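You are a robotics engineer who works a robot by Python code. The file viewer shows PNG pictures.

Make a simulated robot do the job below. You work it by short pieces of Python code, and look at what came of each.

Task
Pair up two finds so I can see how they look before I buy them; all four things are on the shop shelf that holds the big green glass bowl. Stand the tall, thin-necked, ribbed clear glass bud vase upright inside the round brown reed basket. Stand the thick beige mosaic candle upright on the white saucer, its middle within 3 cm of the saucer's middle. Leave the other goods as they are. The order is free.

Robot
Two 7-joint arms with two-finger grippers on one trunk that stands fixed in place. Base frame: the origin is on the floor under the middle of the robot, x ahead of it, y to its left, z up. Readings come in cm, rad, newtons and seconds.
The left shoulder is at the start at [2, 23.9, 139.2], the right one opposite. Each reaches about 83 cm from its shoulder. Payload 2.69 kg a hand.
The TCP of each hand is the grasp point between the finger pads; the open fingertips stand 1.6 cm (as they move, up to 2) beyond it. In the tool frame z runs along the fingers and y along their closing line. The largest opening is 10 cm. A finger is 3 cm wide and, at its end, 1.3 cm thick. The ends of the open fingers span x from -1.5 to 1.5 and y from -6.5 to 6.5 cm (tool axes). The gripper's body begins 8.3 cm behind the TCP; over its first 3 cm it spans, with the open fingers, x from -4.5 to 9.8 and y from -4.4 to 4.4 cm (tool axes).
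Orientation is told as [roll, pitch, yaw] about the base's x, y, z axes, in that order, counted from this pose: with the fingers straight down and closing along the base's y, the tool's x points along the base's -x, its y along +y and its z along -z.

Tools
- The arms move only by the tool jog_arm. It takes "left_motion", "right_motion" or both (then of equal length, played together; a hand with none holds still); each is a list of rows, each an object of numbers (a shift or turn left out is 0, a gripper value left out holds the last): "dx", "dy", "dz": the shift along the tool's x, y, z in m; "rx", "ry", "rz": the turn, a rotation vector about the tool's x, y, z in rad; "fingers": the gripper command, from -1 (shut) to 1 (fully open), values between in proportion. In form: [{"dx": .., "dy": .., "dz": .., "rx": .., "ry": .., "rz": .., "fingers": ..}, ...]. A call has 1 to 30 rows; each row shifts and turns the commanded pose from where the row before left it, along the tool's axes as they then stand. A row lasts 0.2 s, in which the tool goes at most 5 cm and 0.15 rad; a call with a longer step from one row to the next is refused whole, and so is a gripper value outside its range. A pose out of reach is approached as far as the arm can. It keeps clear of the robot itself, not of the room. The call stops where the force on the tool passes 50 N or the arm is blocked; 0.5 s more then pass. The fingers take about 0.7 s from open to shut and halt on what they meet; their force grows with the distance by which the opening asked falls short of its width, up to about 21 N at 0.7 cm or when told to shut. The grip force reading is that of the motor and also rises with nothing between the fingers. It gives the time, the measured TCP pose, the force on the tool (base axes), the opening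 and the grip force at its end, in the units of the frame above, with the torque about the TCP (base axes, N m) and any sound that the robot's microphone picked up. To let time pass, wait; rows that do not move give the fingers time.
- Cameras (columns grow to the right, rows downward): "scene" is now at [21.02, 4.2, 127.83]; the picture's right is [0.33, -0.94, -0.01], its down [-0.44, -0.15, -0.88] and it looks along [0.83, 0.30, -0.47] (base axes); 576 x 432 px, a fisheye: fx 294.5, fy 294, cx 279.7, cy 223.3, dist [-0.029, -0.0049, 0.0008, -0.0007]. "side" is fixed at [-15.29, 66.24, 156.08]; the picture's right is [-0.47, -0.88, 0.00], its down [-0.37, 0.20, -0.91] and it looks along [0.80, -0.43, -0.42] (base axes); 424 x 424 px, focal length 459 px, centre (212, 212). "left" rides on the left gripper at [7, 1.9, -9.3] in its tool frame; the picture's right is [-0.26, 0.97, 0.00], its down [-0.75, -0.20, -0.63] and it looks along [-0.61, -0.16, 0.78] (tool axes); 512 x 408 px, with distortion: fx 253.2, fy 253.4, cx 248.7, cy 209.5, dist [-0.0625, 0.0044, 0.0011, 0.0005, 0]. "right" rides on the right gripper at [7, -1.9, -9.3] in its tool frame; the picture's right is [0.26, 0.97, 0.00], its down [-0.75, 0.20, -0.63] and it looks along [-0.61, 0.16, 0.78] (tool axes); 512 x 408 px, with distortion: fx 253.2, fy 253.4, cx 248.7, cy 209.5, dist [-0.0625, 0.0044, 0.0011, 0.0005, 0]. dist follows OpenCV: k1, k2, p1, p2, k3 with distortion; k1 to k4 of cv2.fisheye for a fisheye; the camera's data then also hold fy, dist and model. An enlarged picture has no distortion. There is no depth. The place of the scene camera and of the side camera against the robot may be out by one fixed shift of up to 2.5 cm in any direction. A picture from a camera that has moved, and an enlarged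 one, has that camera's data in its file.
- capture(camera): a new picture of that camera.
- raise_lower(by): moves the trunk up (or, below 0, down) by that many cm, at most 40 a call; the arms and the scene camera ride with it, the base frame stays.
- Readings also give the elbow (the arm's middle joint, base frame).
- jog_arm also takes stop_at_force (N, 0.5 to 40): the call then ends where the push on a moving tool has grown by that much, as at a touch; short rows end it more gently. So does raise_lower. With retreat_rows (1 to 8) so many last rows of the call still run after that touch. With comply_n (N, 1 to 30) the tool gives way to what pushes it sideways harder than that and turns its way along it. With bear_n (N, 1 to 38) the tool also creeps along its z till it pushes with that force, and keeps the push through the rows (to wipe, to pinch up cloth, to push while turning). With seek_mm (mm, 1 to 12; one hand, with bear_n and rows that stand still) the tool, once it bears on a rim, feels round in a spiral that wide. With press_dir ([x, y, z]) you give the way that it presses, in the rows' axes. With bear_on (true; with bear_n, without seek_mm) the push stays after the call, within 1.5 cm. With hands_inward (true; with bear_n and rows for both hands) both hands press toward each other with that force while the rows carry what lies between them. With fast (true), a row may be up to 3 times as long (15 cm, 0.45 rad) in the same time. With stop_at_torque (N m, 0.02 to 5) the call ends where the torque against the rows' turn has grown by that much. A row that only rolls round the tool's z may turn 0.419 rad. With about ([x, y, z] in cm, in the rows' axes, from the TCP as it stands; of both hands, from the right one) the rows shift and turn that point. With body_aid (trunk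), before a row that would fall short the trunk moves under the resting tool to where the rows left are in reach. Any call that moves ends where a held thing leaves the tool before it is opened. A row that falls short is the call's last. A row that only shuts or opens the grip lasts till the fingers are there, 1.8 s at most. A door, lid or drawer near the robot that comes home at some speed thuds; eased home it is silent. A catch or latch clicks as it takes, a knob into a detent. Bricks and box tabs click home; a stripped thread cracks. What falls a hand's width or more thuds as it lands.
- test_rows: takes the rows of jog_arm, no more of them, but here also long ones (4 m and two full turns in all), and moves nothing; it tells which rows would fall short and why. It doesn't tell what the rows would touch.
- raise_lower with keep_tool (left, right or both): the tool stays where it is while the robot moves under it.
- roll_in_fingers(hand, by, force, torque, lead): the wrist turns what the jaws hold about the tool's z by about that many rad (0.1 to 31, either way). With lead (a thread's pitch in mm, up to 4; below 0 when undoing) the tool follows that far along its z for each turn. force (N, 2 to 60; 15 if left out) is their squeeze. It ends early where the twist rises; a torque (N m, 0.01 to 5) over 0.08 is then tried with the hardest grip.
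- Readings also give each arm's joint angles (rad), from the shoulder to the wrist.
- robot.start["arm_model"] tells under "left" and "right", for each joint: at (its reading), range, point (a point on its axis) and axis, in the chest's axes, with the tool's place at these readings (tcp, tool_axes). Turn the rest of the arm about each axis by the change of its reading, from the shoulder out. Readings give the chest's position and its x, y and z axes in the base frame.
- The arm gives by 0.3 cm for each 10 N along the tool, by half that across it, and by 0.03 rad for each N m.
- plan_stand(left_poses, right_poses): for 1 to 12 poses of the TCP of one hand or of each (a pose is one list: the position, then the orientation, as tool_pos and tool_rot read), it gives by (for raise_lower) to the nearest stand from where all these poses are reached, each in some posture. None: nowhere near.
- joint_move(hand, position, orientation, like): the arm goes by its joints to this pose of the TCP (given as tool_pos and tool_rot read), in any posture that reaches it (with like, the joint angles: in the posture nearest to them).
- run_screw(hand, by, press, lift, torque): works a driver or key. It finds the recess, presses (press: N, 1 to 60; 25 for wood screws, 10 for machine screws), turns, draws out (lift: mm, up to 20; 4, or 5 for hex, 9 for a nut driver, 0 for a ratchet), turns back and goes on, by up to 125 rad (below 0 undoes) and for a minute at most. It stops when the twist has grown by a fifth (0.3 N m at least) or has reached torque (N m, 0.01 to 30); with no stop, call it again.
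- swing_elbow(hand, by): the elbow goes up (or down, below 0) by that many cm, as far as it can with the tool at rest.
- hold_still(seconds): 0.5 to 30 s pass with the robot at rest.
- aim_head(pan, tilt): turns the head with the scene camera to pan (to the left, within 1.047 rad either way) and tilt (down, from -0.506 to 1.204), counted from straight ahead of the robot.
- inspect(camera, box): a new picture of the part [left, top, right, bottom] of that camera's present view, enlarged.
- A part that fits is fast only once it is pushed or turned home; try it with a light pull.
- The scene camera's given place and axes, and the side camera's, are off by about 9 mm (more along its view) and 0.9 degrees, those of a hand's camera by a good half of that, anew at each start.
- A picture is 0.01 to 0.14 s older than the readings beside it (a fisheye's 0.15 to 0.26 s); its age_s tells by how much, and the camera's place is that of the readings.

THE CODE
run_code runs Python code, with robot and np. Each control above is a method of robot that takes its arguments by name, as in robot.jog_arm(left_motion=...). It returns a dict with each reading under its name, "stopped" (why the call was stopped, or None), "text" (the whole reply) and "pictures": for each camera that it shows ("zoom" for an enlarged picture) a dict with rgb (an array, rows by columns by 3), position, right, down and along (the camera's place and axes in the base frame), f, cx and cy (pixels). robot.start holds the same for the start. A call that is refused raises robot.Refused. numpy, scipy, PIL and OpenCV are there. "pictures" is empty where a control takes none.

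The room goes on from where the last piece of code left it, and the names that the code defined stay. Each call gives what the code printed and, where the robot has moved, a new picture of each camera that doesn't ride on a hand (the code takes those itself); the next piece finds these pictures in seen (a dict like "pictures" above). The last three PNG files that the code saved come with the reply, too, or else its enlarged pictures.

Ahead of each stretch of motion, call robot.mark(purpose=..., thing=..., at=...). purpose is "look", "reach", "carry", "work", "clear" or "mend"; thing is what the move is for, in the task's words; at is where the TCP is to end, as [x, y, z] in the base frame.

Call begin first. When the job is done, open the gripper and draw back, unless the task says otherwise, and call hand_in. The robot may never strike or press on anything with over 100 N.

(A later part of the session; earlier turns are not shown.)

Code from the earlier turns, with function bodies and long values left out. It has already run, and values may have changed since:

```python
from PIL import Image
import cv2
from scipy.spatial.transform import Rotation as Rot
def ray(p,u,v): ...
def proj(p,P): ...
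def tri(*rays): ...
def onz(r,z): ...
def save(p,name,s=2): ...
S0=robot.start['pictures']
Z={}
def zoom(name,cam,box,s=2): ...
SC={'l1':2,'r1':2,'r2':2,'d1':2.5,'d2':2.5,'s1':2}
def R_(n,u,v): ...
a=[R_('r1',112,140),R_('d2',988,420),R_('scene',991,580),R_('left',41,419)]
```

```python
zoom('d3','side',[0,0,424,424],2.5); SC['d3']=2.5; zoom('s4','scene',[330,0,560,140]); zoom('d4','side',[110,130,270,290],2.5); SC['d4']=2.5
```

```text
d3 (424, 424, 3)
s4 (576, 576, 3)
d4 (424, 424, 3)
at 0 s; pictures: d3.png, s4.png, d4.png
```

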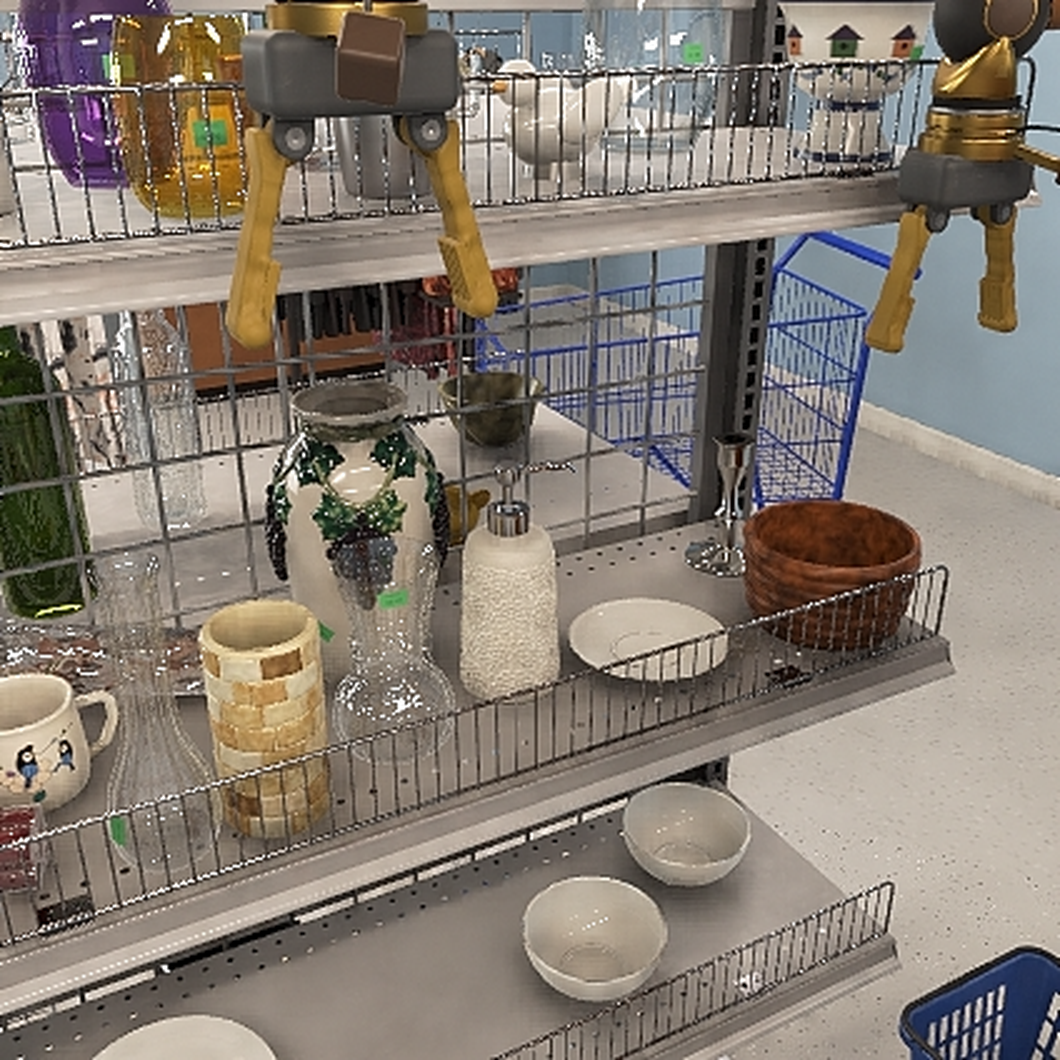

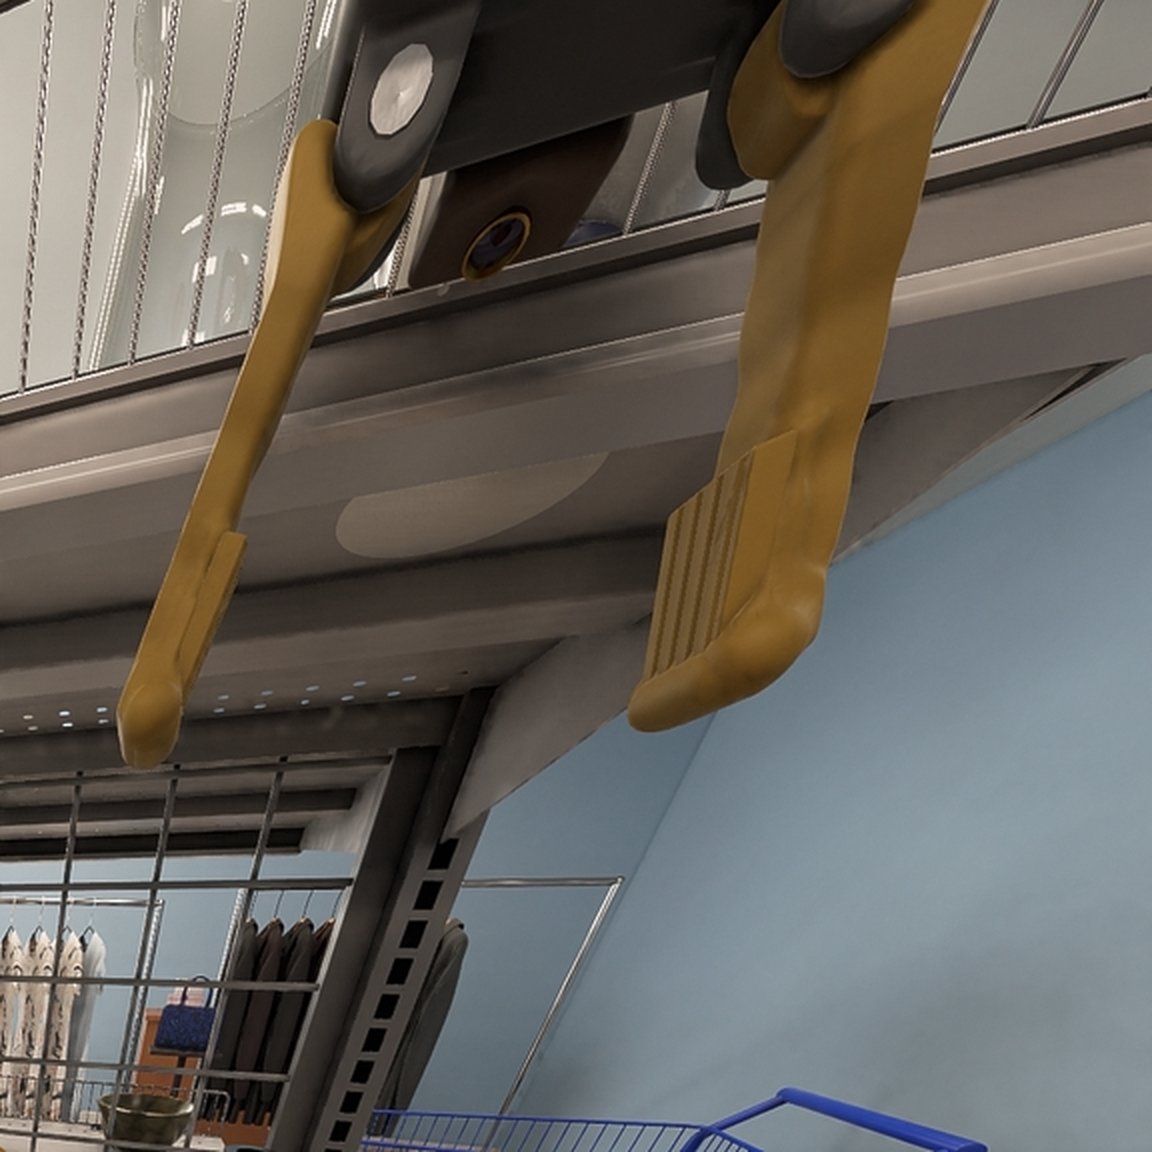

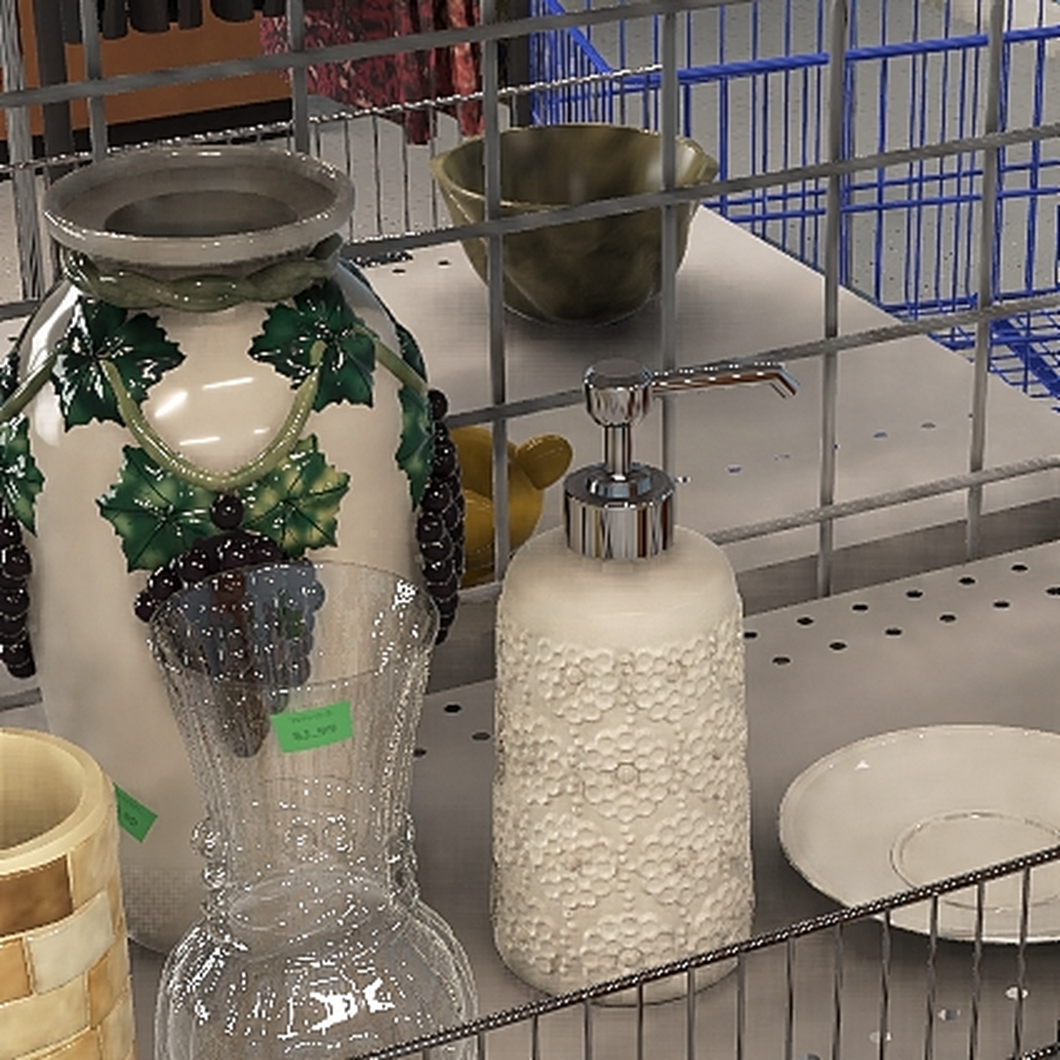

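```python
from scipy.optimize import least_squares
CAM={}
def camof(n):
    if n in CAM: return CAM[n]
    if n in('left','right','scene','side'): return n
    return {'l':'left','r':'right','d':'side','s':'scene'}[n[0]]
obs={
'ctop':[('l1',343,535),('r2',793,471),('d1',592,345),('s1',742,478)],
'tile':[('l1',253,420),('r2',785,345),('d1',727,478),('s1',703,597)],
'tile2':[('l1',347,392),('d1',605,508),('s1',605,583)],
'vtop':[('l1',692,603),('d1',187,162),('s1',405,188)],
'well':[('r1',746,474),('d2',245,622),('s2',444,440)],
'scrR1':[('r1',591,237),('d2',603,678),('s2',873,835),('l2',497,210)],
'scrR2':[('r1',634,249),('d2',565,690),('s2',771,810),('l2',526,203)],
'scrL1':[('l1',699,103),('s1',399,948)],
'scrL2':[('l1',752,90),('s1',360,937)],
'railtop':[('r1',112,140),('d2',986,421),('s3',768,650),('l2',72,357)],
'railbot':[('r1',170,86),('d2',967,581),('s3',667,846),('l2',177,266)],
'corner':[('r1',160,41),('d2',996,600),('s3',697,893),('l2',155,238)],
'lipcorner':[('d2',1012,680),('s3',678,1016),('l2',170,189)],
'stick':[('r1',239,797),('d2',461,96),('s3',358,88)],
'pump':[('l2',960,642),('d4',618,370),('scene',498,253)],
'tagV2':[('d1',1000,263),('s1',1048,531),('left',472,404),('r2',520,408)],
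'tagbowl':[('r2',895,719),('s1',33,541),('left',922,406)],
'bigtop':[('d4',200,195),('left',484,598),('right',806,675),('scene',447,194)],
'lowrail':[('right',380,128),('d3',891,885),('scene',816,847),('left',198,283)],
}
known={'L+':([36.82,46.83+5.75,139.6],[('d3',250,343)]),'L-':([36.82,46.83-5.75,139.6],[('d3',482,313)]),
'R+':([42.97,-.2+5.75,131.3],[('d3',884,348),('s4',148,745)]),'R-':([42.97,-.2-5.75,131.3],[('d3',999,329),('s4',730,685)])}
del obs['lowrail']
names=['left','right','scene','side']
def corr(p,e):
    q=dict(p); A=np.stack([p['right'],p['down'],p['along']],1)
    q['position']=np.array(p['position'])+A@e[:3]
    B=A@Rot.from_rotvec(e[3:]).as_matrix()
    q['right'],q['down'],q['along']=B.T
    return q
E={n:np.zeros(6) for n in names}
def P_(n): return corr(Z[n],E[camof(n)])
def R_(n,u,v):
    s=SC.get(n,2); return ray(P_(n),(u+.5)/s-.5,(v+.5)/s-.5)
def bundle(extra=None,verbose=True):
    keys=list(obs)
    X0=np.concatenate([np.concatenate([E[n] for n in names])]+[tri(*[R_(*o) for o in obs[k]])[0] for k in keys])
    def res(x,show=False):
        for i,n in enumerate(names): E[n]=x[6*i:6*i+6].copy()
        r=[]
        for n in names:
            sp,sr=(0.35,0.0055) if n in('left','right') else (1.3,0.01)
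            r+=list(E[n][:3]/sp)+list(E[n][3:]/sr)
        pts={k:x[24+3*i:27+3*i] for i,k in enumerate(keys)}
        for k in keys+list(known):
            P,ob=(pts[k],obs[k]) if k in pts else known[k]
            for o in ob:
                c,d=R_(*o); v=np.array(P)-c; dist=np.linalg.norm(v)
                sg=0.0015 if o[0] not in names else 0.004
                if k in known: sg=0.3/dist
                if k in('vtop','bigtop','railtop'): sg*=2
                e=np.cross(v/dist,d)/sg; r+=list(e)
                if show and np.linalg.norm(e)>2: print('  res',k,o,np.linalg.norm(e).round(1))
        r.append((pts['scrR1'][2]+pts['scrR2'][2]-pts['scrL1'][2]-pts['scrL2'][2])/2/0.1)
        if extra: r+=extra(pts)
        return np.array(r)
    s=least_squares(res,X0,loss='soft_l1'); res(s.x,True)
    pts={k:s.x[24+3*i:27+3*i] for i,k in enumerate(keys)}
    if verbose:
        for n in names: print(n,E[n].round(3))
        for k in keys: print(k,pts[k].round(2))
    return pts
PT=bundle()
```

```text
res corner ('l2', 155, 238) 2.0
  res tagbowl ('s1', 33, 541) 104.5
left [ 0.09  -0.095  0.567 -0.001  0.001  0.003]
right [-0.065 -0.007 -0.553  0.002  0.01  -0.004]
scene [-0.886  1.361  0.868  0.002  0.008 -0.015]
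side [-0.039  1.469  1.045 -0.003  0.004  0.004]
ctop [ 56.29  49.36 113.65]
tile [ 52.87  47.44 111.56]
tile2 [ 52.56  50.35 111.7 ]
vtop [ 55.63  57.53 120.68]
well [61.28 12.09 98.47]
scrR1 [52.47  2.2  97.94]
scrR2 [52.39  4.   98.06]
scrL1 [52.42 64.84 98.01]
scrL2 [52.43 66.64 98.04]
railtop [ 50.86 -14.18 105.21]
railbot [ 51.03 -14.55  98.06]
corner [ 49.66 -14.89  97.88]
lipcorner [ 48.49 -15.22  94.65]
stick [ 73.94  -6.97 111.86]
pump [ 63.81  25.4  119.02]
tagV2 [ 56.3   39.09 113.28]
tagbowl [ 76.22  87.84 104.68]
bigtop [ 71.85  35.82 123.52]
at 0 s; pictures: none, as the robot has not moved
```

```python
obs['tagbowl']=[('r2',895,719),('left',922,406)]
PT=bundle()
def circ(c,r,n=72):
    t=np.linspace(0,2*np.pi,n); return np.stack([c[0]+r*np.cos(t),c[1]+r*np.sin(t),np.full(n,c[2])],1)
def fitcirc(ob,x0,z=None):
    rs=[R_(*o) for o in ob]
    def f(x):
        C=circ([x[0],x[1],x[2] if z is None else z],x[3],1440); out=[]
        for o,d in rs:
            out.append(np.linalg.norm(np.cross(C-o,d),axis=1).min()*np.sign(np.linalg.norm((o+d*(C[0,2]-o[2])/d[2]-x[:3])[:2])-x[3]))
        return out
    s=least_squares(f,x0,diff_step=1e-4); return s.x.round(2),np.abs(s.fun).max().round(2)
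def O(n,l): return [(n,*p) for p in l]
print('candle',fitcirc(O('l1',[(215,540),(473,520),(335,642),(350,427)])+O('r2',[(936,420),(720,556),(650,515),(850,385)])+O('d1',[(620,264),(560,430),(420,372),(765,320)]),[56.3,49.4,113.6,3.8]))
print('basket inner',fitcirc(O('r1',[(250,238),(110,295),(440,330),(484,440),(330,599),(140,525)])+O('d2',[(510,320),(700,255),(905,355),(760,417)])+O('s3',[(160,330),(300,268),(722,470),(580,525),(300,455)])+O('l2',[(122,420),(220,366),(490,530),(390,600)]),[61,-6,108,7.5]))
print('saucer',fitcirc(O('r1',[(587,490),(765,341),(915,470),(735,619)])+O('d2',[(45,590),(230,494),(260,699),(446,600)])+O('s2',[(117,390),(410,225),(792,440),(510,604)])+O('l2',[(931,360),(730,209)]),[61,12,100,7]))
print('well',fitcirc(O('r1',[(673,480),(755,412),(820,468),(740,536)])+O('s2',[(292,430),(435,357),(598,450),(460,527)])+O('d2',[(153,615),(240,576)])+O('l2',[(853,335),(765,269)]),[61,12,99,3]))
print('v2 top',fitcirc(O('d4',[(148,628),(300,561),(438,615),(290,690)])+O('r2',[(500,426),(320,510),(380,590),(578,470)])+O('s1',[(993,455),(1100,420),(1100,483)]),[60,40,115,4]))
def overlay(n,curves,name):
    s=SC.get(n,2); p=P_(n); im=np.array(Image.fromarray(p['rgb']).resize((int(p['rgb'].shape[1]*s),int(p['rgb'].shape[0]*s)),Image.LANCZOS))
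    for c in curves:
        uv=(proj(p,c)+.5)*s-.5; cv2.polylines(im,[np.clip(uv,-5000,5000).round().astype(np.int32)],False,(0,255,255),1,cv2.LINE_AA)
    Image.fromarray(im).save(name)
# vase profile from silhouettes
def sil(n,u,v,c):
    o,d=R_(n,u,v); t=((np.array(c[:2])-o[:2])@d[:2])/(d[:2]@d[:2]); P=o+t*d
    return round(P[2],1), round(float(np.cross(d/np.linalg.norm(d[:2]),P-np.array([c[0],c[1],P[2]]))[2]),2)
V=PT['vtop']
for o in O('d1',[(78,180),(294,160),(108,260),(293,240),(132,400),(308,380),(163,560),(338,550),(170,680),(385,690),(135,880),(484,880)])+O('s1',[(298,187),(512,190),(340,260),(515,260),(412,440),(560,430),(470,650),(468,830)])+O('l1',[(412,280),(648,270),(530,415),(645,360),(595,555),(720,490),(610,610)]): print(o,sil(*o,V))
C=PT['ctop']
for o in O('d1',[(415,390),(778,340),(450,650),(800,620),(486,900),(816,860)])+O('l1',[(186,320),(205,520),(478,500),(400,290)])+O('s1',[(570,510),(918,490),(720,980),(1020,950)])+O('r2',[(385,220),(600,480),(800,290)]): print('c',o,sil(*o,C))
```

```text
left [ 0.096 -0.074  0.528  0.     0.001  0.002]
right [ 0.136 -0.    -0.608  0.002  0.005 -0.005]
scene [-0.71   1.325  0.861 -0.     0.004 -0.015]
side [-0.013  1.401  0.996 -0.004  0.004  0.002]
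ctop [ 56.29  49.36 113.58]
tile [ 52.86  47.44 111.5 ]
tile2 [ 52.52  50.35 111.67]
vtop [ 55.6   57.54 120.67]
well [61.29 12.07 98.4 ]
scrR1 [52.43  2.17 97.94]
scrR2 [52.35  3.96 98.05]
scrL1 [52.31 64.85 98.  ]
scrL2 [52.32 66.65 98.04]
railtop [ 50.8  -14.18 105.24]
railbot [ 50.97 -14.55  98.1 ]
corner [ 49.6  -14.89  97.92]
lipcorner [ 48.43 -15.2   94.72]
stick [ 74.11  -7.01 111.73]
pump [ 63.83  25.37 118.97]
tagV2 [ 56.31  39.09 113.23]
tagbowl [ 76.84  88.16 104.11]
bigtop [ 71.88  35.82 123.46]
candle (array([ 56.39,  49.29, 113.66,   3.96]), np.float64(0.21))
basket inner (array([ 59.36,  -7.62, 106.99,   7.49]), np.float64(0.12))
saucer (array([61.39, 12.09, 99.78,  7.49]), np.float64(0.09))
well (array([61.41, 12.09, 98.45,  3.39]), np.float64(0.16))
v2 top (array([ 59.92,  38.14, 114.72,   4.09]), np.float64(0.17))
('d1', 78, 180) (np.float64(120.8), 2.26)
('d1', 294, 160) (np.float64(120.5), -2.09)
('d1', 108, 260) (np.float64(118.9), 1.96)
('d1', 293, 240) (np.float64(118.6), -1.82)
('d1', 132, 400) (np.float64(115.4), 1.99)
('d1', 308, 380) (np.float64(115.1), -1.68)
('d1', 163, 560) (np.float64(111.3), 1.95)
('d1', 338, 550) (np.float64(110.6), -1.75)
('d1', 170, 680) (np.float64(108.1), 2.26)
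('d1', 385, 690) (np.float64(106.6), -2.29)
('d1', 135, 880) (np.float64(103.0), 3.79)
('d1', 484, 880) (np.float64(100.8), -3.88)
('s1', 298, 187) (np.float64(120.8), 2.18)
('s1', 512, 190) (np.float64(120.5), -2.31)
('s1', 340, 260) (np.float64(119.0), 1.87)
('s1', 515, 260) (np.float64(118.7), -1.88)
('s1', 412, 440) (np.float64(114.3), 1.73)
('s1', 560, 430) (np.float64(114.1), -1.66)
('s1', 470, 650) (np.float64(108.3), 2.13)
('s1', 468, 830) (np.float64(103.1), 3.71)
('l1', 412, 280) (np.float64(98.2), -3.5)
('l1', 648, 270) (np.float64(106.0), 3.57)
('l1', 530, 415) (np.float64(109.7), -1.66)
('l1', 645, 360) (np.float64(110.0), 2.07)
('l1', 595, 555) (np.float64(117.3), -1.65)
('l1', 720, 490) (np.float64(117.2), 1.95)
('l1', 610, 610) (np.float64(119.7), -1.89)
c ('d1', 415, 390) (np.float64(113.3), 4.04)
c ('d1', 778, 340) (np.float64(113.3), -4.29)
c ('d1', 450, 650) (np.float64(106.1), 4.09)
c ('d1', 800, 620) (np.float64(105.4), -4.22)
c ('d1', 486, 900) (np.float64(98.6), 4.08)
c ('d1', 816, 860) (np.float64(98.1), -4.07)
c ('l1', 186, 320) (np.float64(98.0), -4.03)
c ('l1', 205, 520) (np.float64(111.9), -4.11)
c ('l1', 478, 500) (np.float64(114.3), 4.12)
c ('l1', 400, 290) (np.float64(100.3), 4.13)
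c ('s1', 570, 510) (np.float64(113.3), 3.93)
c ('s1', 918, 490) (np.float64(112.8), -4.26)
c ('s1', 720, 980) (np.float64(99.2), 4.02)
c ('s1', 1020, 950) (np.float64(97.9), -4.1)
c ('r2', 385, 220) (np.float64(96.8), -3.82)
c ('r2', 600, 480) (np.float64(111.1), -4.2)
c ('r2', 800, 290) (np.float64(108.5), 4.02)
at 0 s; pictures: none, as the robot has not moved
```

```python
def yline(ob):
    A=[];b=[]
    for o in ob:
        c,d=R_(*o); n=np.array([-d[2],d[0]]); n/=np.linalg.norm(n); A.append(n); b.append(n@c[[0,2]])
    x=np.linalg.lstsq(np.array(A),np.array(b),rcond=None)[0]; return x.round(2),(np.array(A)@x-b).round(2)
def onx(r,x):
    o,d=r; return (o+d*(x-o[0])/d[0]).round(2)
print('rail top',yline([('l1',10,330),('l1',1000,82),('r1',200,174),('r1',1000,382),('d2',20,703),('d2',900,438),('s2',20,352),('s2',1100,574),('s1',100,707)]))
for o in [('d3',0,322),('d3',600,253),('d3',880,222),('left',300,638),('left',700,582),('s4',20,505),('s4',500,362),('s4',1100,255),('s4',20,594),('s4',1100,365)]: print(o,onx(R_(*o),48.45),onx(R_(*o),51))
AM=robot.start['arm_model']
def fk(hand,q,chest=None,axes=None):
    m=AM[hand]; T=np.eye(4); pts=[]
    for i in range(7):
        p=np.array(m['point'][i]); a=np.array(m['axis'][i]); a=a/np.linalg.norm(a)
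        pts.append(T[:3,:3]@p+T[:3,3])
        Rr=Rot.from_rotvec(a*(q[i]-m['at'][i])).as_matrix(); M=np.eye(4); M[:3,:3]=Rr; M[:3,3]=p-Rr@p; T=T@M
    pts.append(T[:3,:3]@np.array(m['tcp'])+T[:3,3]); Rt=T[:3,:3]@np.array(m['tool_axes']).T
    c=np.array(robot.start['chest position'] if chest is None else chest); A=np.array(robot.start['chest axes'] if axes is None else axes).T
    return np.array(pts)@A.T+c, A@Rt
for h in('left','right'): 
    p,Rr=fk(h,robot.start[h+'_joint angles']); print(p.round(1),Rr.round(3))
zoom('l3','left',[0,290,250,408]); zoom('d5','side',[300,40,424,150],2.5); SC['d5']=2.5
```

```text
rail top (array([ 50.81, 105.67]), array([ 0.01,  0.09, -0.07, -0.03,  0.06,  0.02,  0.02,  0.04, -0.14]))
('d3', 0, 322) [ 48.45  62.45 139.18] [ 51.    62.3  138.57]
('d3', 600, 253) [ 48.45  26.53 139.17] [ 51.    24.94 138.55]
('d3', 880, 222) [ 48.45   2.31 139.07] [ 51.    -0.25 138.45]
('left', 300, 638) [ 48.45  34.46 138.84] [ 51.    32.51 137.32]
('left', 700, 582) [ 48.45  51.72 138.85] [ 51.    52.15 137.33]
('s4', 20, 505) [ 48.45  10.69 138.86] [ 51.    11.23 140.02]
('s4', 500, 362) [ 48.45  -1.39 139.58] [ 51.    -1.98 140.81]
('s4', 1100, 255) [ 48.45 -11.52 139.17] [ 51.   -13.05 140.36]
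('s4', 20, 594) [ 48.45  10.47 136.81] [ 51.    10.99 137.78]
('s4', 1100, 365) [ 48.45 -12.53 137.56] [ 51.   -14.14 138.61]
[[  2.   17.  139.2]
 [  2.   24.  139.2]
 [  5.6  23.2 148.1]
 [ 15.9  23.9 168.4]
 [ 22.6  31.3 168.2]
 [ 33.9  47.  162.2]
 [ 34.   46.9 156.7]
 [ 34.2  46.9 141.7]] [[-1.     0.002  0.018]
 [ 0.002  1.    -0.004]
 [-0.018 -0.004 -1.   ]]
[[  1.9 -16.9 139.2]
 [  1.9 -23.8 139.2]
 [  8.4 -24.8 146.3]
 [ 25.  -24.5 161.9]
 [ 31.3 -16.9 160.8]
 [ 40.4  -0.2 154. ]
 [ 40.5  -0.2 148.5]
 [ 40.7  -0.2 133.5]] [[-1.     0.     0.016]
 [ 0.     1.    -0.001]
 [-0.016 -0.001 -1.   ]]
l3 (410, 512, 3)
d5 (424, 424, 3)
at 0 s; pictures: l3.png, d5.png
```

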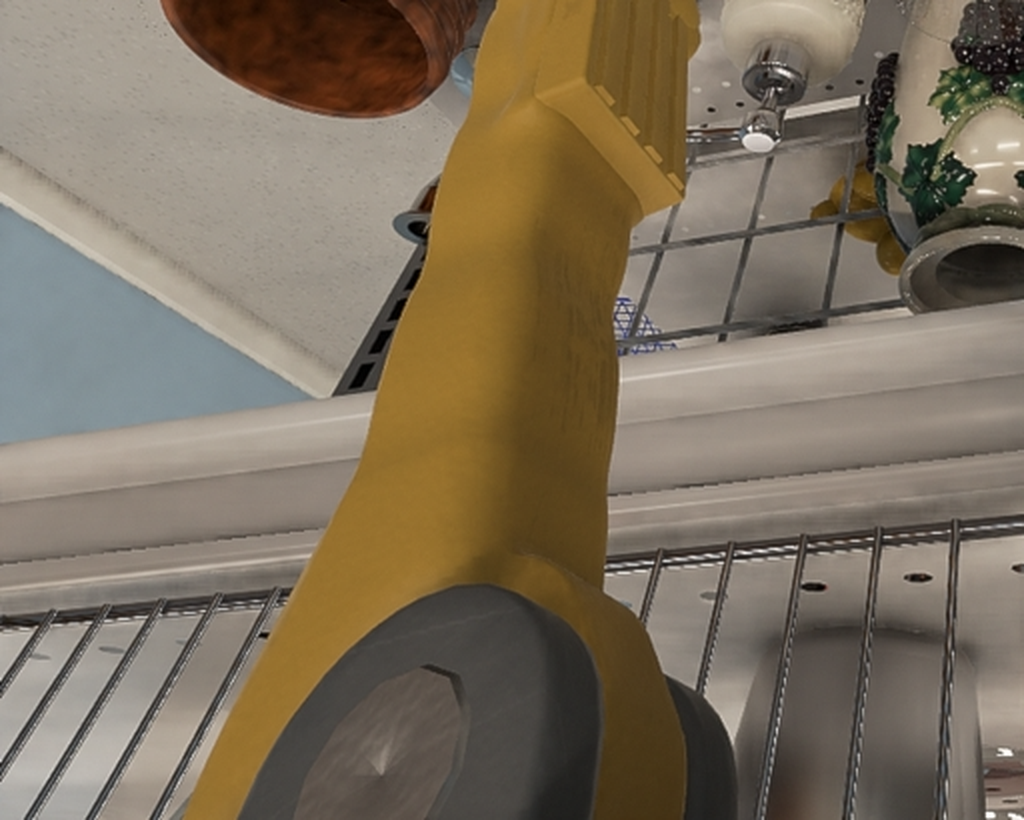

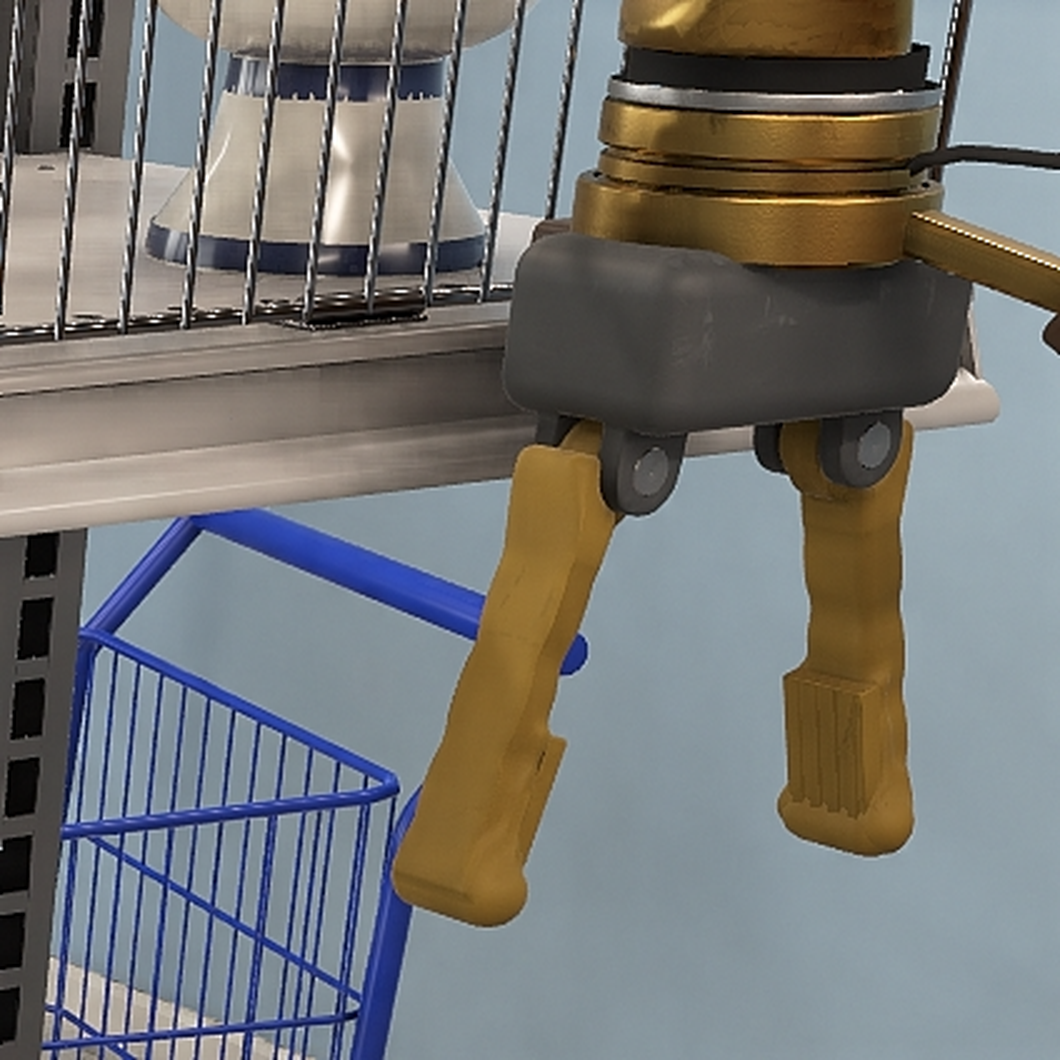

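```python
R0=np.diag([-1.,1,-1])
def rotof(r): return Rot.from_euler('xyz',r).as_matrix()@R0
def eul(Rm): return Rot.from_matrix(Rm@R0.T).as_euler('xyz')
def ori(yaw,pitch,up=True):
    y,p=np.radians([yaw,pitch]); z=np.array([np.cos(p)*np.cos(y),np.cos(p)*np.sin(y),-np.sin(p)])
    x=np.array([np.sin(p)*np.cos(y),np.sin(p)*np.sin(y),np.cos(p)])*(1 if up else -1)
    return np.stack([x,np.cross(z,x),z],1)
LAST=robot.start
def cur(h): return np.array(LAST[h+'_tool_pos'],float),rotof(LAST[h+'_tool_rot'])
def torows(start,poses,fing=None):
    p,Rm=start; rows=[]
    for i,(q,Q) in enumerate(poses):
        d=Rm.T@(np.array(q,float)-p)/100; w=Rot.from_matrix(Rm.T@Q).as_rotvec()
        row=dict(zip(['dx','dy','dz','rx','ry','rz'],[float(v) for v in list(d)+list(w)]))
        if fing is not None and fing[i] is not None: row['fingers']=float(fing[i])
        rows.append(row); p,Rm=np.array(q,float),Q
    return rows
def rz(a): return Rot.from_euler('z',a,degrees=True).as_matrix()
def seq(up,pv,pc):
    return [([44,57.5,116],ori(0,pv,up)),([55.6,57.5,116],ori(0,pv,up)),([55.6,57.8,126],ori(0,pv,up)),([45.5,54,126],ori(0,pv,up)),([46,25,126.5],ori(-15,pv,up)),([59.4,-7.6,126.8],ori(-30,pv,up)),([59.4,-7.6,116.5],ori(-30,pv,up)),([46,0,118],ori(-30,pv,up)),([44,25,115],ori(-15,pc,up)),([44,49.3,111],ori(0,pc,up)),([56.3,49.3,110],ori(0,pc,up)),([56.3,49.3,120],ori(0,pc,up)),([48,43,120],ori(0,pc,up)),([50,18,120],ori(-10,pc,up)),([61.4,12,120],ori(-10,pc,up)),([61.4,12,111],ori(-10,pc,up)),([44,15,115],ori(-10,pc,up))]
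r=robot.test_rows(left_motion=torows(cur('left'),seq(False,10,30))); print('down',r['text'])
for sg in(1,-1):
    r=robot.test_rows(left_motion=torows(cur('left'),[([39,52,128],ori(0,45,False)@rz(90*sg))]+seq(True,0,10))); print('up',sg,r['text'])
r=robot.test_rows(right_motion=torows(cur('right'),[([38,-30,133],R0)])); print(r['text'])
```

```text
down left hand would fall short: row 6, 7, 8, 9, 14, 15, 16, 17 (row 6: joint 5, 7 at its end (1 is at the shoulder); short by 25.3 cm and 0.175 rad; another posture of the arm reaches the last pose; with body_aid the robot looks for a place from which the rows are in reach)
up 1 left hand would fall short: row 1, 2, 3, 4, 5, 6, 7, 8, 9, 10, 11, 12, 13, 14, 15, 16, 17, 18 (row 1: joint 6, 7 at its end (1 is at the shoulder); short by 2.1 cm and 0.262 rad; another posture of the arm reaches the last pose; with body_aid the robot looks for a place from which the rows are in reach)
up -1 left hand would fall short: row 7, 16 (row 7: the arm would meet the other arm; short by 3.3 cm and 0.017 rad; another posture of the arm reaches the last pose; with body_aid the robot looks for a place from which the rows are in reach)
every row is in reach
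at 0 s; pictures: scene, side
```

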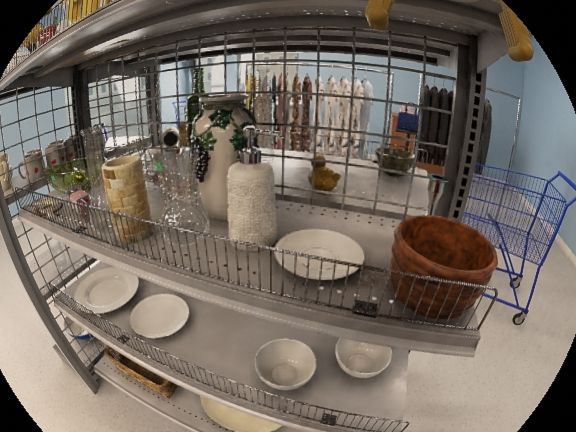

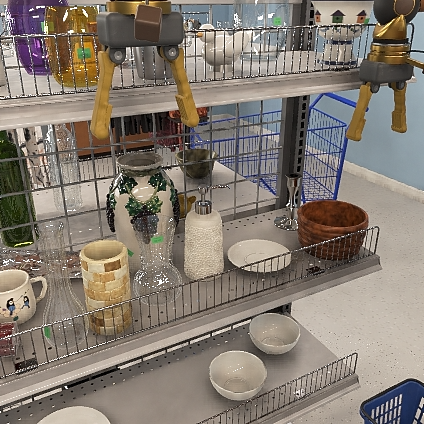

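```python
def prof(n,ramp=3):
    w=np.array([min(1,(i+1)/(ramp+.5),(n-i)/(ramp+.5)) for i in range(n)]); return np.cumsum(w)/w.sum()
def show(r):
    global LAST; LAST=r
    print({k:v for k,v in r.items() if k not in('pictures','text','chest axes')})
N=28; S=prof(N)
pl,Rl=cur('left'); pr,Rr=cur('right')
goal=np.array([44,57.5,116.])
PL=[(pl+(goal-pl)*np.array([s**1.5,s,s]),ori(0,90*(1-s),False)@rz(-180*s)) for s in S]
PR=[(pr+(np.array([38,-30,133.])-pr)*s,R0) for s in S]
rowsL=torows((pl,Rl),PL,[None]*18+[0.4]*10); rowsR=torows((pr,Rr),PR)
print(max(np.linalg.norm([r['rx'],r['ry'],r['rz']]) for r in rowsL))
t=robot.test_rows(left_motion=rowsL,right_motion=rowsR); print(t['text'])
if 'every row' in t['text']:
    robot.mark(purpose='reach',thing='ribbed clear glass bud vase',at=[55.6,57.5,116])
    r=robot.jog_arm(left_motion=rowsL,right_motion=rowsR); show(r)
    def cap(name,cam,s=2):
        p=robot.capture(camera=cam)['pictures'][cam]; Z[name]=p; SC[name]=s; CAM[name]=cam; save(p,name+'.png',s); return p
    cap('lA','left'); cap('rA','right')
```

```text
0.13811080341416865
every row is in reach
{'stopped': None, 'time': 7.3, 'left_tool_pos': [43.71, 57.44, 116.23], 'left_tool_rot': [-2.532, 1.568, 0.612], 'left_wrist_force': [-0.5, 0.4, -0.3], 'left_ft_torque': [0.0, 0.03, -0.02], 'left_gripper_width': 7.0, 'left_gripper_force': 0.0, 'left_joint angles': [2.515, 1.306, -0.496, 1.73, 1.819, -1.166, -0.037], 'left_elbow': [8.23, 55.41, 143.22], 'right_tool_pos': [37.78, -30.06, 132.95], 'right_tool_rot': [-0.002, 0.001, 0.002], 'right_wrist_force': [0.9, -0.2, 0.6], 'right_ft_torque': [0.02, 0.01, 0.01], 'right_gripper_width': 9.99, 'right_gripper_force': 0.1, 'right_joint angles': [2.747, 0.937, 0.618, 2.068, 2.133, 1.401, -2.372], 'right_elbow': [12.14, -49.06,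 157.37], "left joints allow a turn about the tool's z of": [3.665, -2.967], "right joints allow a turn about the tool's z of": [5.934, -0.698], 'trunk travel left (down, up)': [-61.9, 7.1], 'chest position': [2.34, 0.07, 139.16], 'head pan, tilt': [0.342, 0.468]}
at 7 s; pictures: scene, side, lA.png, rA.png
```

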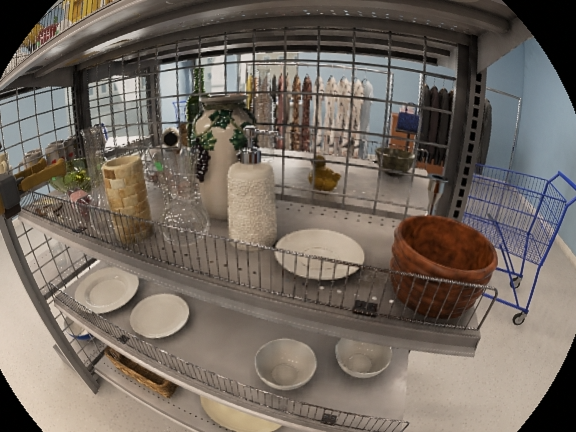

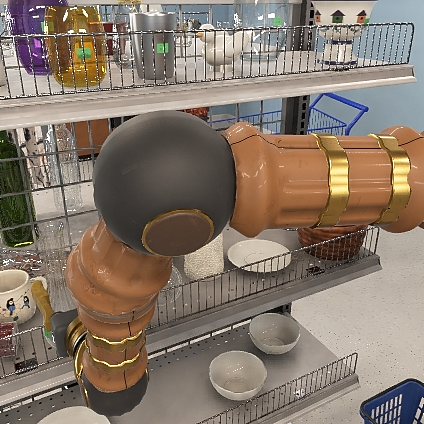

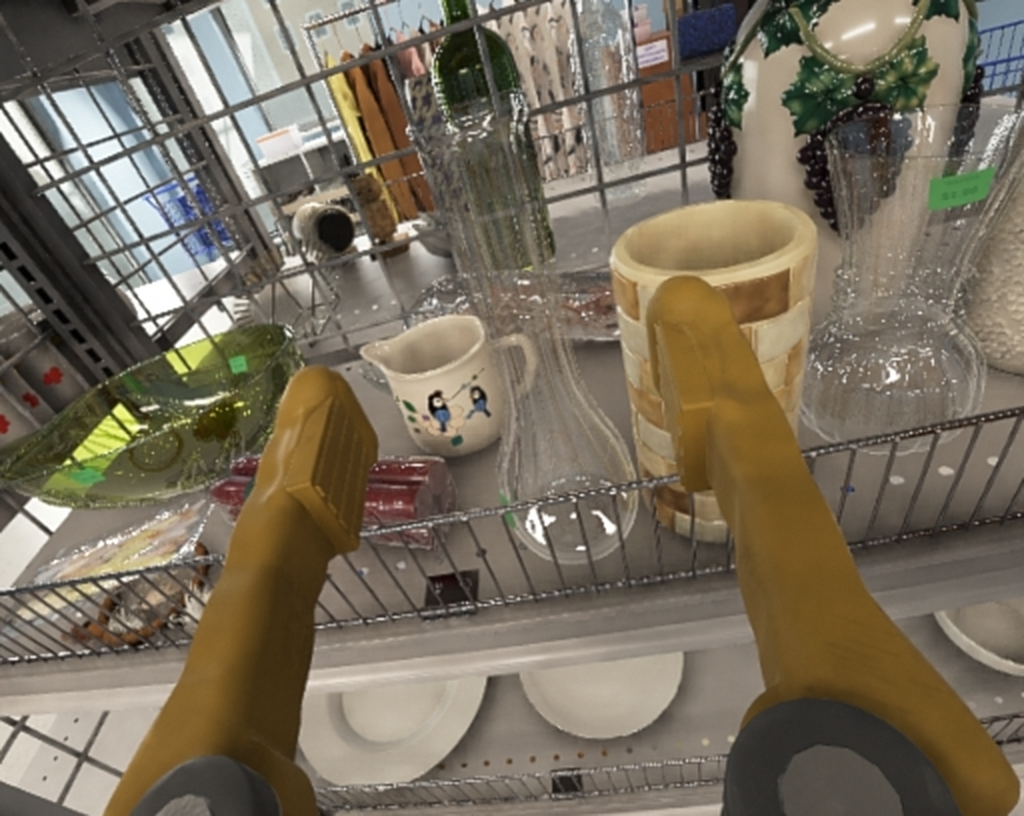

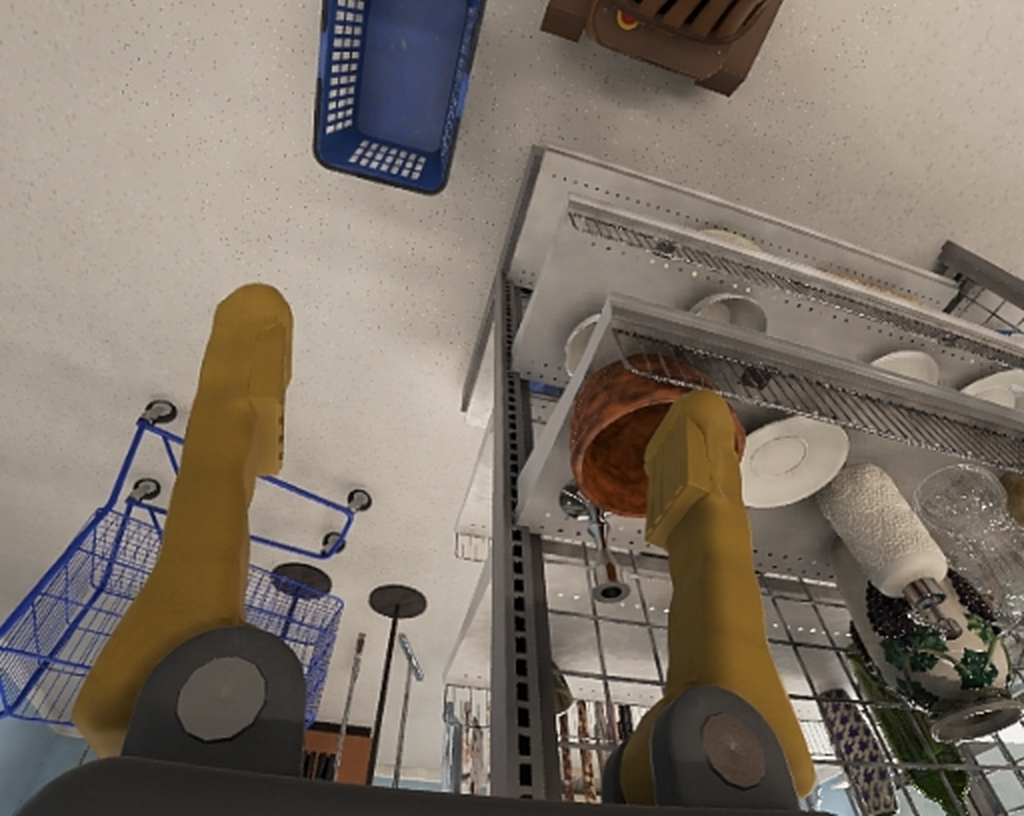

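```python
zoom('lB','left',[180,30,440,320]); zoom('lC','left',[190,30,340,160]); zoom('rB','right',[270,130,440,320])
print(cur('left'))
vase=[circ([55.6,57.54,z],r) for z,r in[(120.7,2.2),(116,1.8),(110,1.85),(102,3.85),(97.8,2.8)]]
cand=[circ([56.3,49.35,z],4.0) for z in(113.6,97.8)]
overlay('lB',vase+cand+[circ(PT[k],.3) for k in('scrL1','scrL2','tile','tile2')],'lB.png')
overlay('lC',vase+cand,'lC.png')
overlay('rB',[circ([59.36,-7.62,107],7.49),circ([61.39,12.09,99.78],7.49)]+[circ(PT[k],.3) for k in('scrR1','scrR2','stick','corner')],'rB.png')
```

```text
lB (410, 512, 3)
lC (410, 512, 3)
rB (410, 512, 3)
(array([ 43.71,  57.44, 116.23]), array([[-0.00228879,  0.00240918,  0.99999448],
       [-0.0016065 , -0.99999582,  0.0024055 ],
       [ 0.99999609, -0.00160099,  0.00229265]]))
at 7 s; pictures: lB.png, lC.png, rB.png
```

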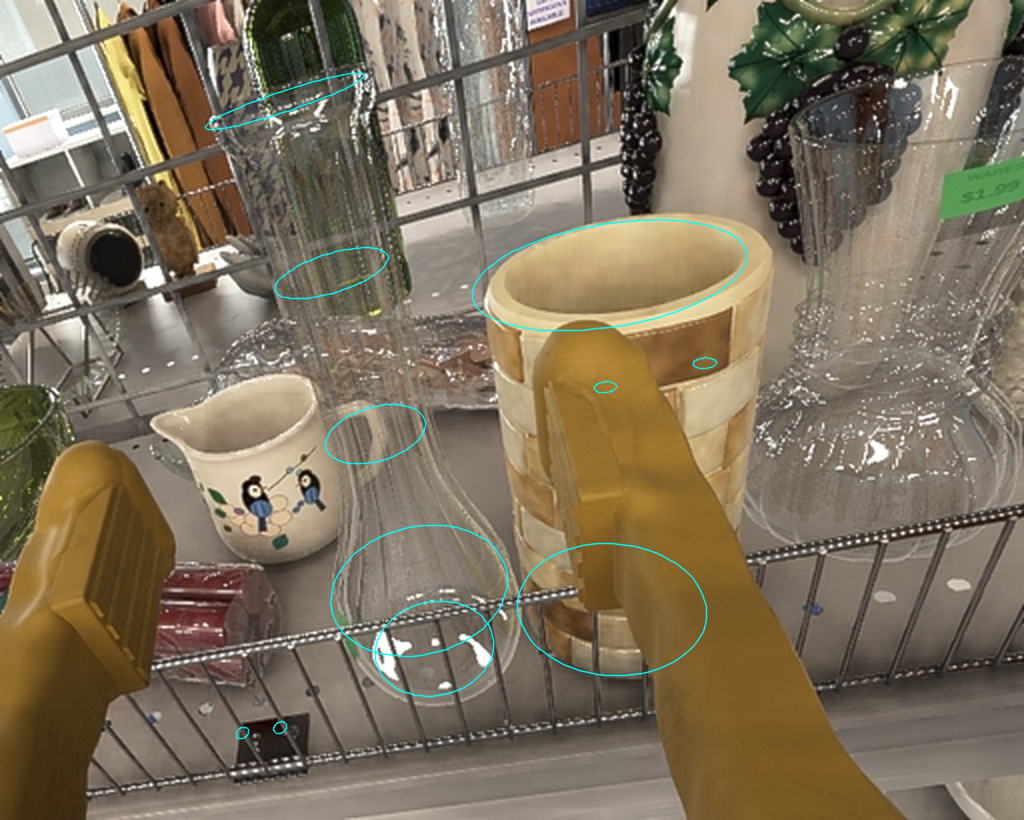

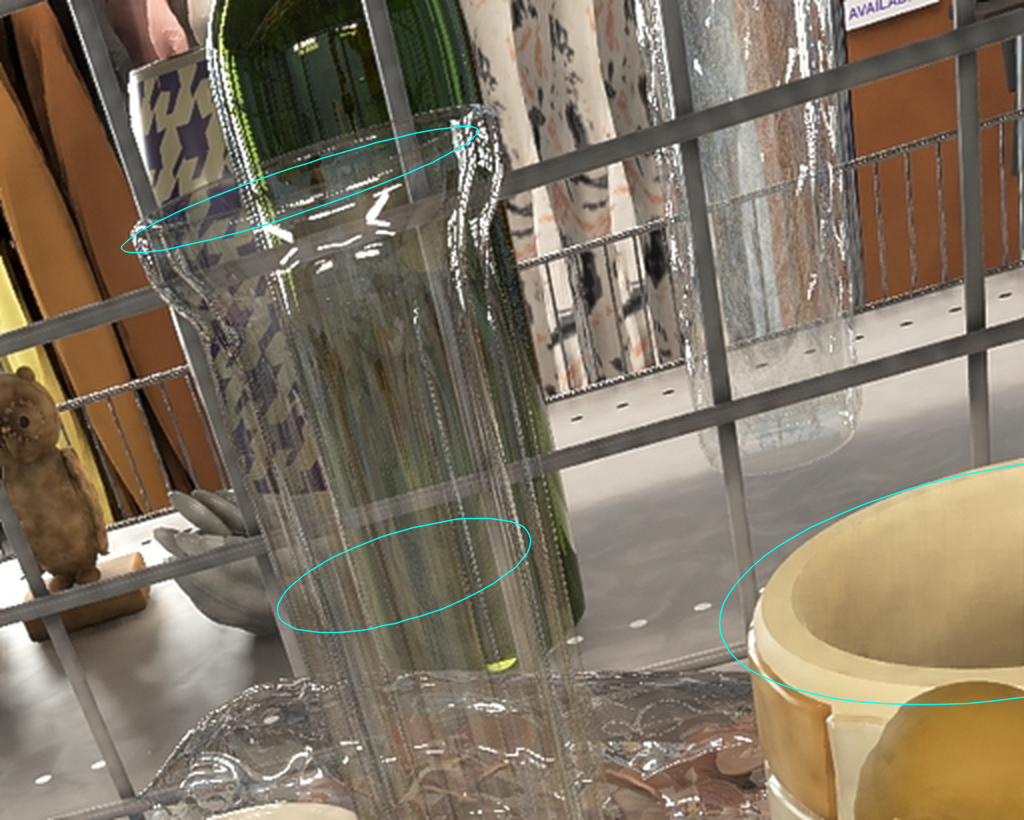

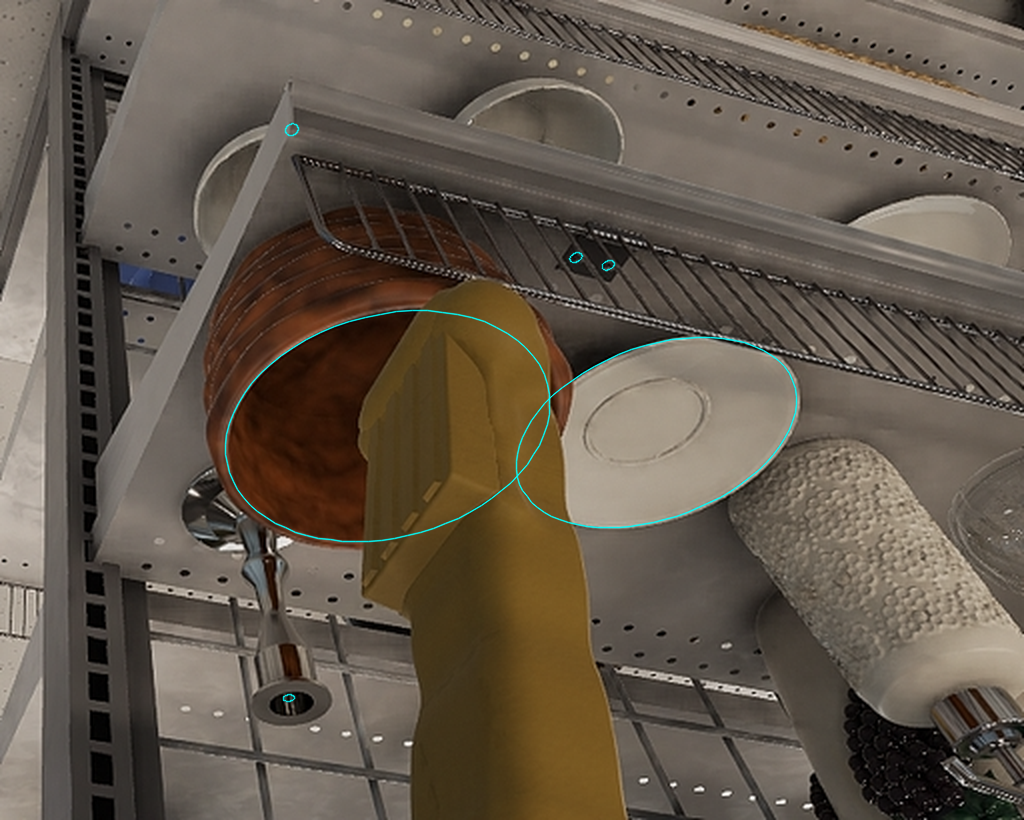

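```python
obs['ctop'].append(('lB',626,267)); obs['tile'].append(('lB',729,364)); obs['vtop'].append(('lC',314,175))
obs['scrL1'].append(('lB',292,731)); obs['scrL2'].append(('lB',253,737)); obs['tagV2'].append(('lA',960,190))
obs['scrR1'].append(('rB',578,259)); obs['scrR2'].append(('rB',611,267)); obs['stick'].append(('rB',292,702)); obs['well'].append(('rB',647,421)); obs['lipcorner'].append(('rB',290,80)); obs['railbot'].append(('rB',298,157)); obs['railtop'].append(('rB',329,240))
obs['tagbowl'].append(('lA',238,364))
PT=bundle()
V=PT['vtop']
for o in O('lC',[(133,235),(497,120),(255,490),(515,400),(330,700),(575,650)])+O('lB',[(335,590),(522,590)]): print(o,sil(*o,V))
print('basket inner',fitcirc(O('r1',[(250,238),(110,295),(440,330),(484,440),(330,599),(140,525)])+O('d2',[(510,320),(700,255),(905,355),(760,417)])+O('s3',[(160,330),(300,268),(722,470),(580,525),(300,455)])+O('l2',[(122,420),(220,366),(490,530),(390,600)]),[61,-6,108,7.5]))
print('saucer',fitcirc(O('r1',[(587,490),(765,341),(915,470),(735,619)])+O('d2',[(45,590),(230,494),(260,699),(446,600)])+O('s2',[(117,390),(410,225),(792,440),(510,604)])+O('l2',[(931,360),(730,209)]),[61,12,100,7]))
print('rail top',yline([('l1',10,330),('l1',1000,82),('r1',200,174),('r1',1000,382),('d2',20,703),('d2',900,438),('s2',20,352),('s2',1100,574),('s1',100,707),('lB',200,660),('lB',900,534)]))
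print('lip',yline([('d3',0,322),('d3',600,253),('d3',880,222),('left',300,638),('left',700,582),('s4',20,505),('s4',1100,255)]))
```

```text
res ctop ('l1', 343, 535) 2.3
left [ 0.031 -0.232  0.794 -0.    -0.004  0.002]
right [ 0.295 -0.114 -0.594  0.004  0.005 -0.004]
scene [-0.775  1.402  0.838  0.002  0.005 -0.016]
side [-0.096  1.256  1.579 -0.005  0.007  0.   ]
ctop [ 55.93  48.95 113.74]
tile [ 52.62  47.18 111.6 ]
tile2 [ 52.27  50.06 111.79]
vtop [ 55.28  57.34 120.8 ]
well [60.84 12.03 98.71]
scrR1 [52.14  2.22 98.2 ]
scrR2 [52.06  4.01 98.32]
scrL1 [52.09 64.35 98.29]
scrL2 [52.1  66.15 98.3 ]
railtop [ 50.52 -14.01 105.42]
railbot [ 50.48 -14.21  98.57]
corner [ 49.26 -14.64  98.26]
lipcorner [ 48.11 -14.92  95.14]
stick [ 73.7   -6.89 111.91]
pump [ 63.47  25.31 119.03]
tagV2 [ 56.01  38.86 113.34]
tagbowl [ 76.28  87.24 104.31]
bigtop [ 71.45  35.65 123.48]
('lC', 133, 235) (np.float64(120.9), 2.24)
('lC', 497, 120) (np.float64(120.8), -2.08)
('lC', 255, 490) (np.float64(117.8), 1.82)
('lC', 515, 400) (np.float64(117.9), -1.62)
('lC', 330, 700) (np.float64(114.9), 1.73)
('lC', 575, 650) (np.float64(114.5), -1.71)
('lB', 335, 590) (np.float64(104.1), 3.59)
('lB', 522, 590) (np.float64(101.6), -3.91)
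basket inner (array([ 58.96,  -7.46, 107.22,   7.42]), np.float64(0.13))
saucer (array([ 61.  ,  12.07, 100.05,   7.42]), np.float64(0.09))
rail top (array([ 50.52, 105.85]), array([-0.03,  0.02, -0.05, -0.04,  0.01, -0.04,  0.01,  0.03, -0.16,
        0.14,  0.11]))
lip (array([ 48.06, 138.97]), array([-0.14, -0.17, -0.11,  0.15,  0.17,  0.22, -0.06]))
at 7 s; pictures: none, as the robot has not moved
```

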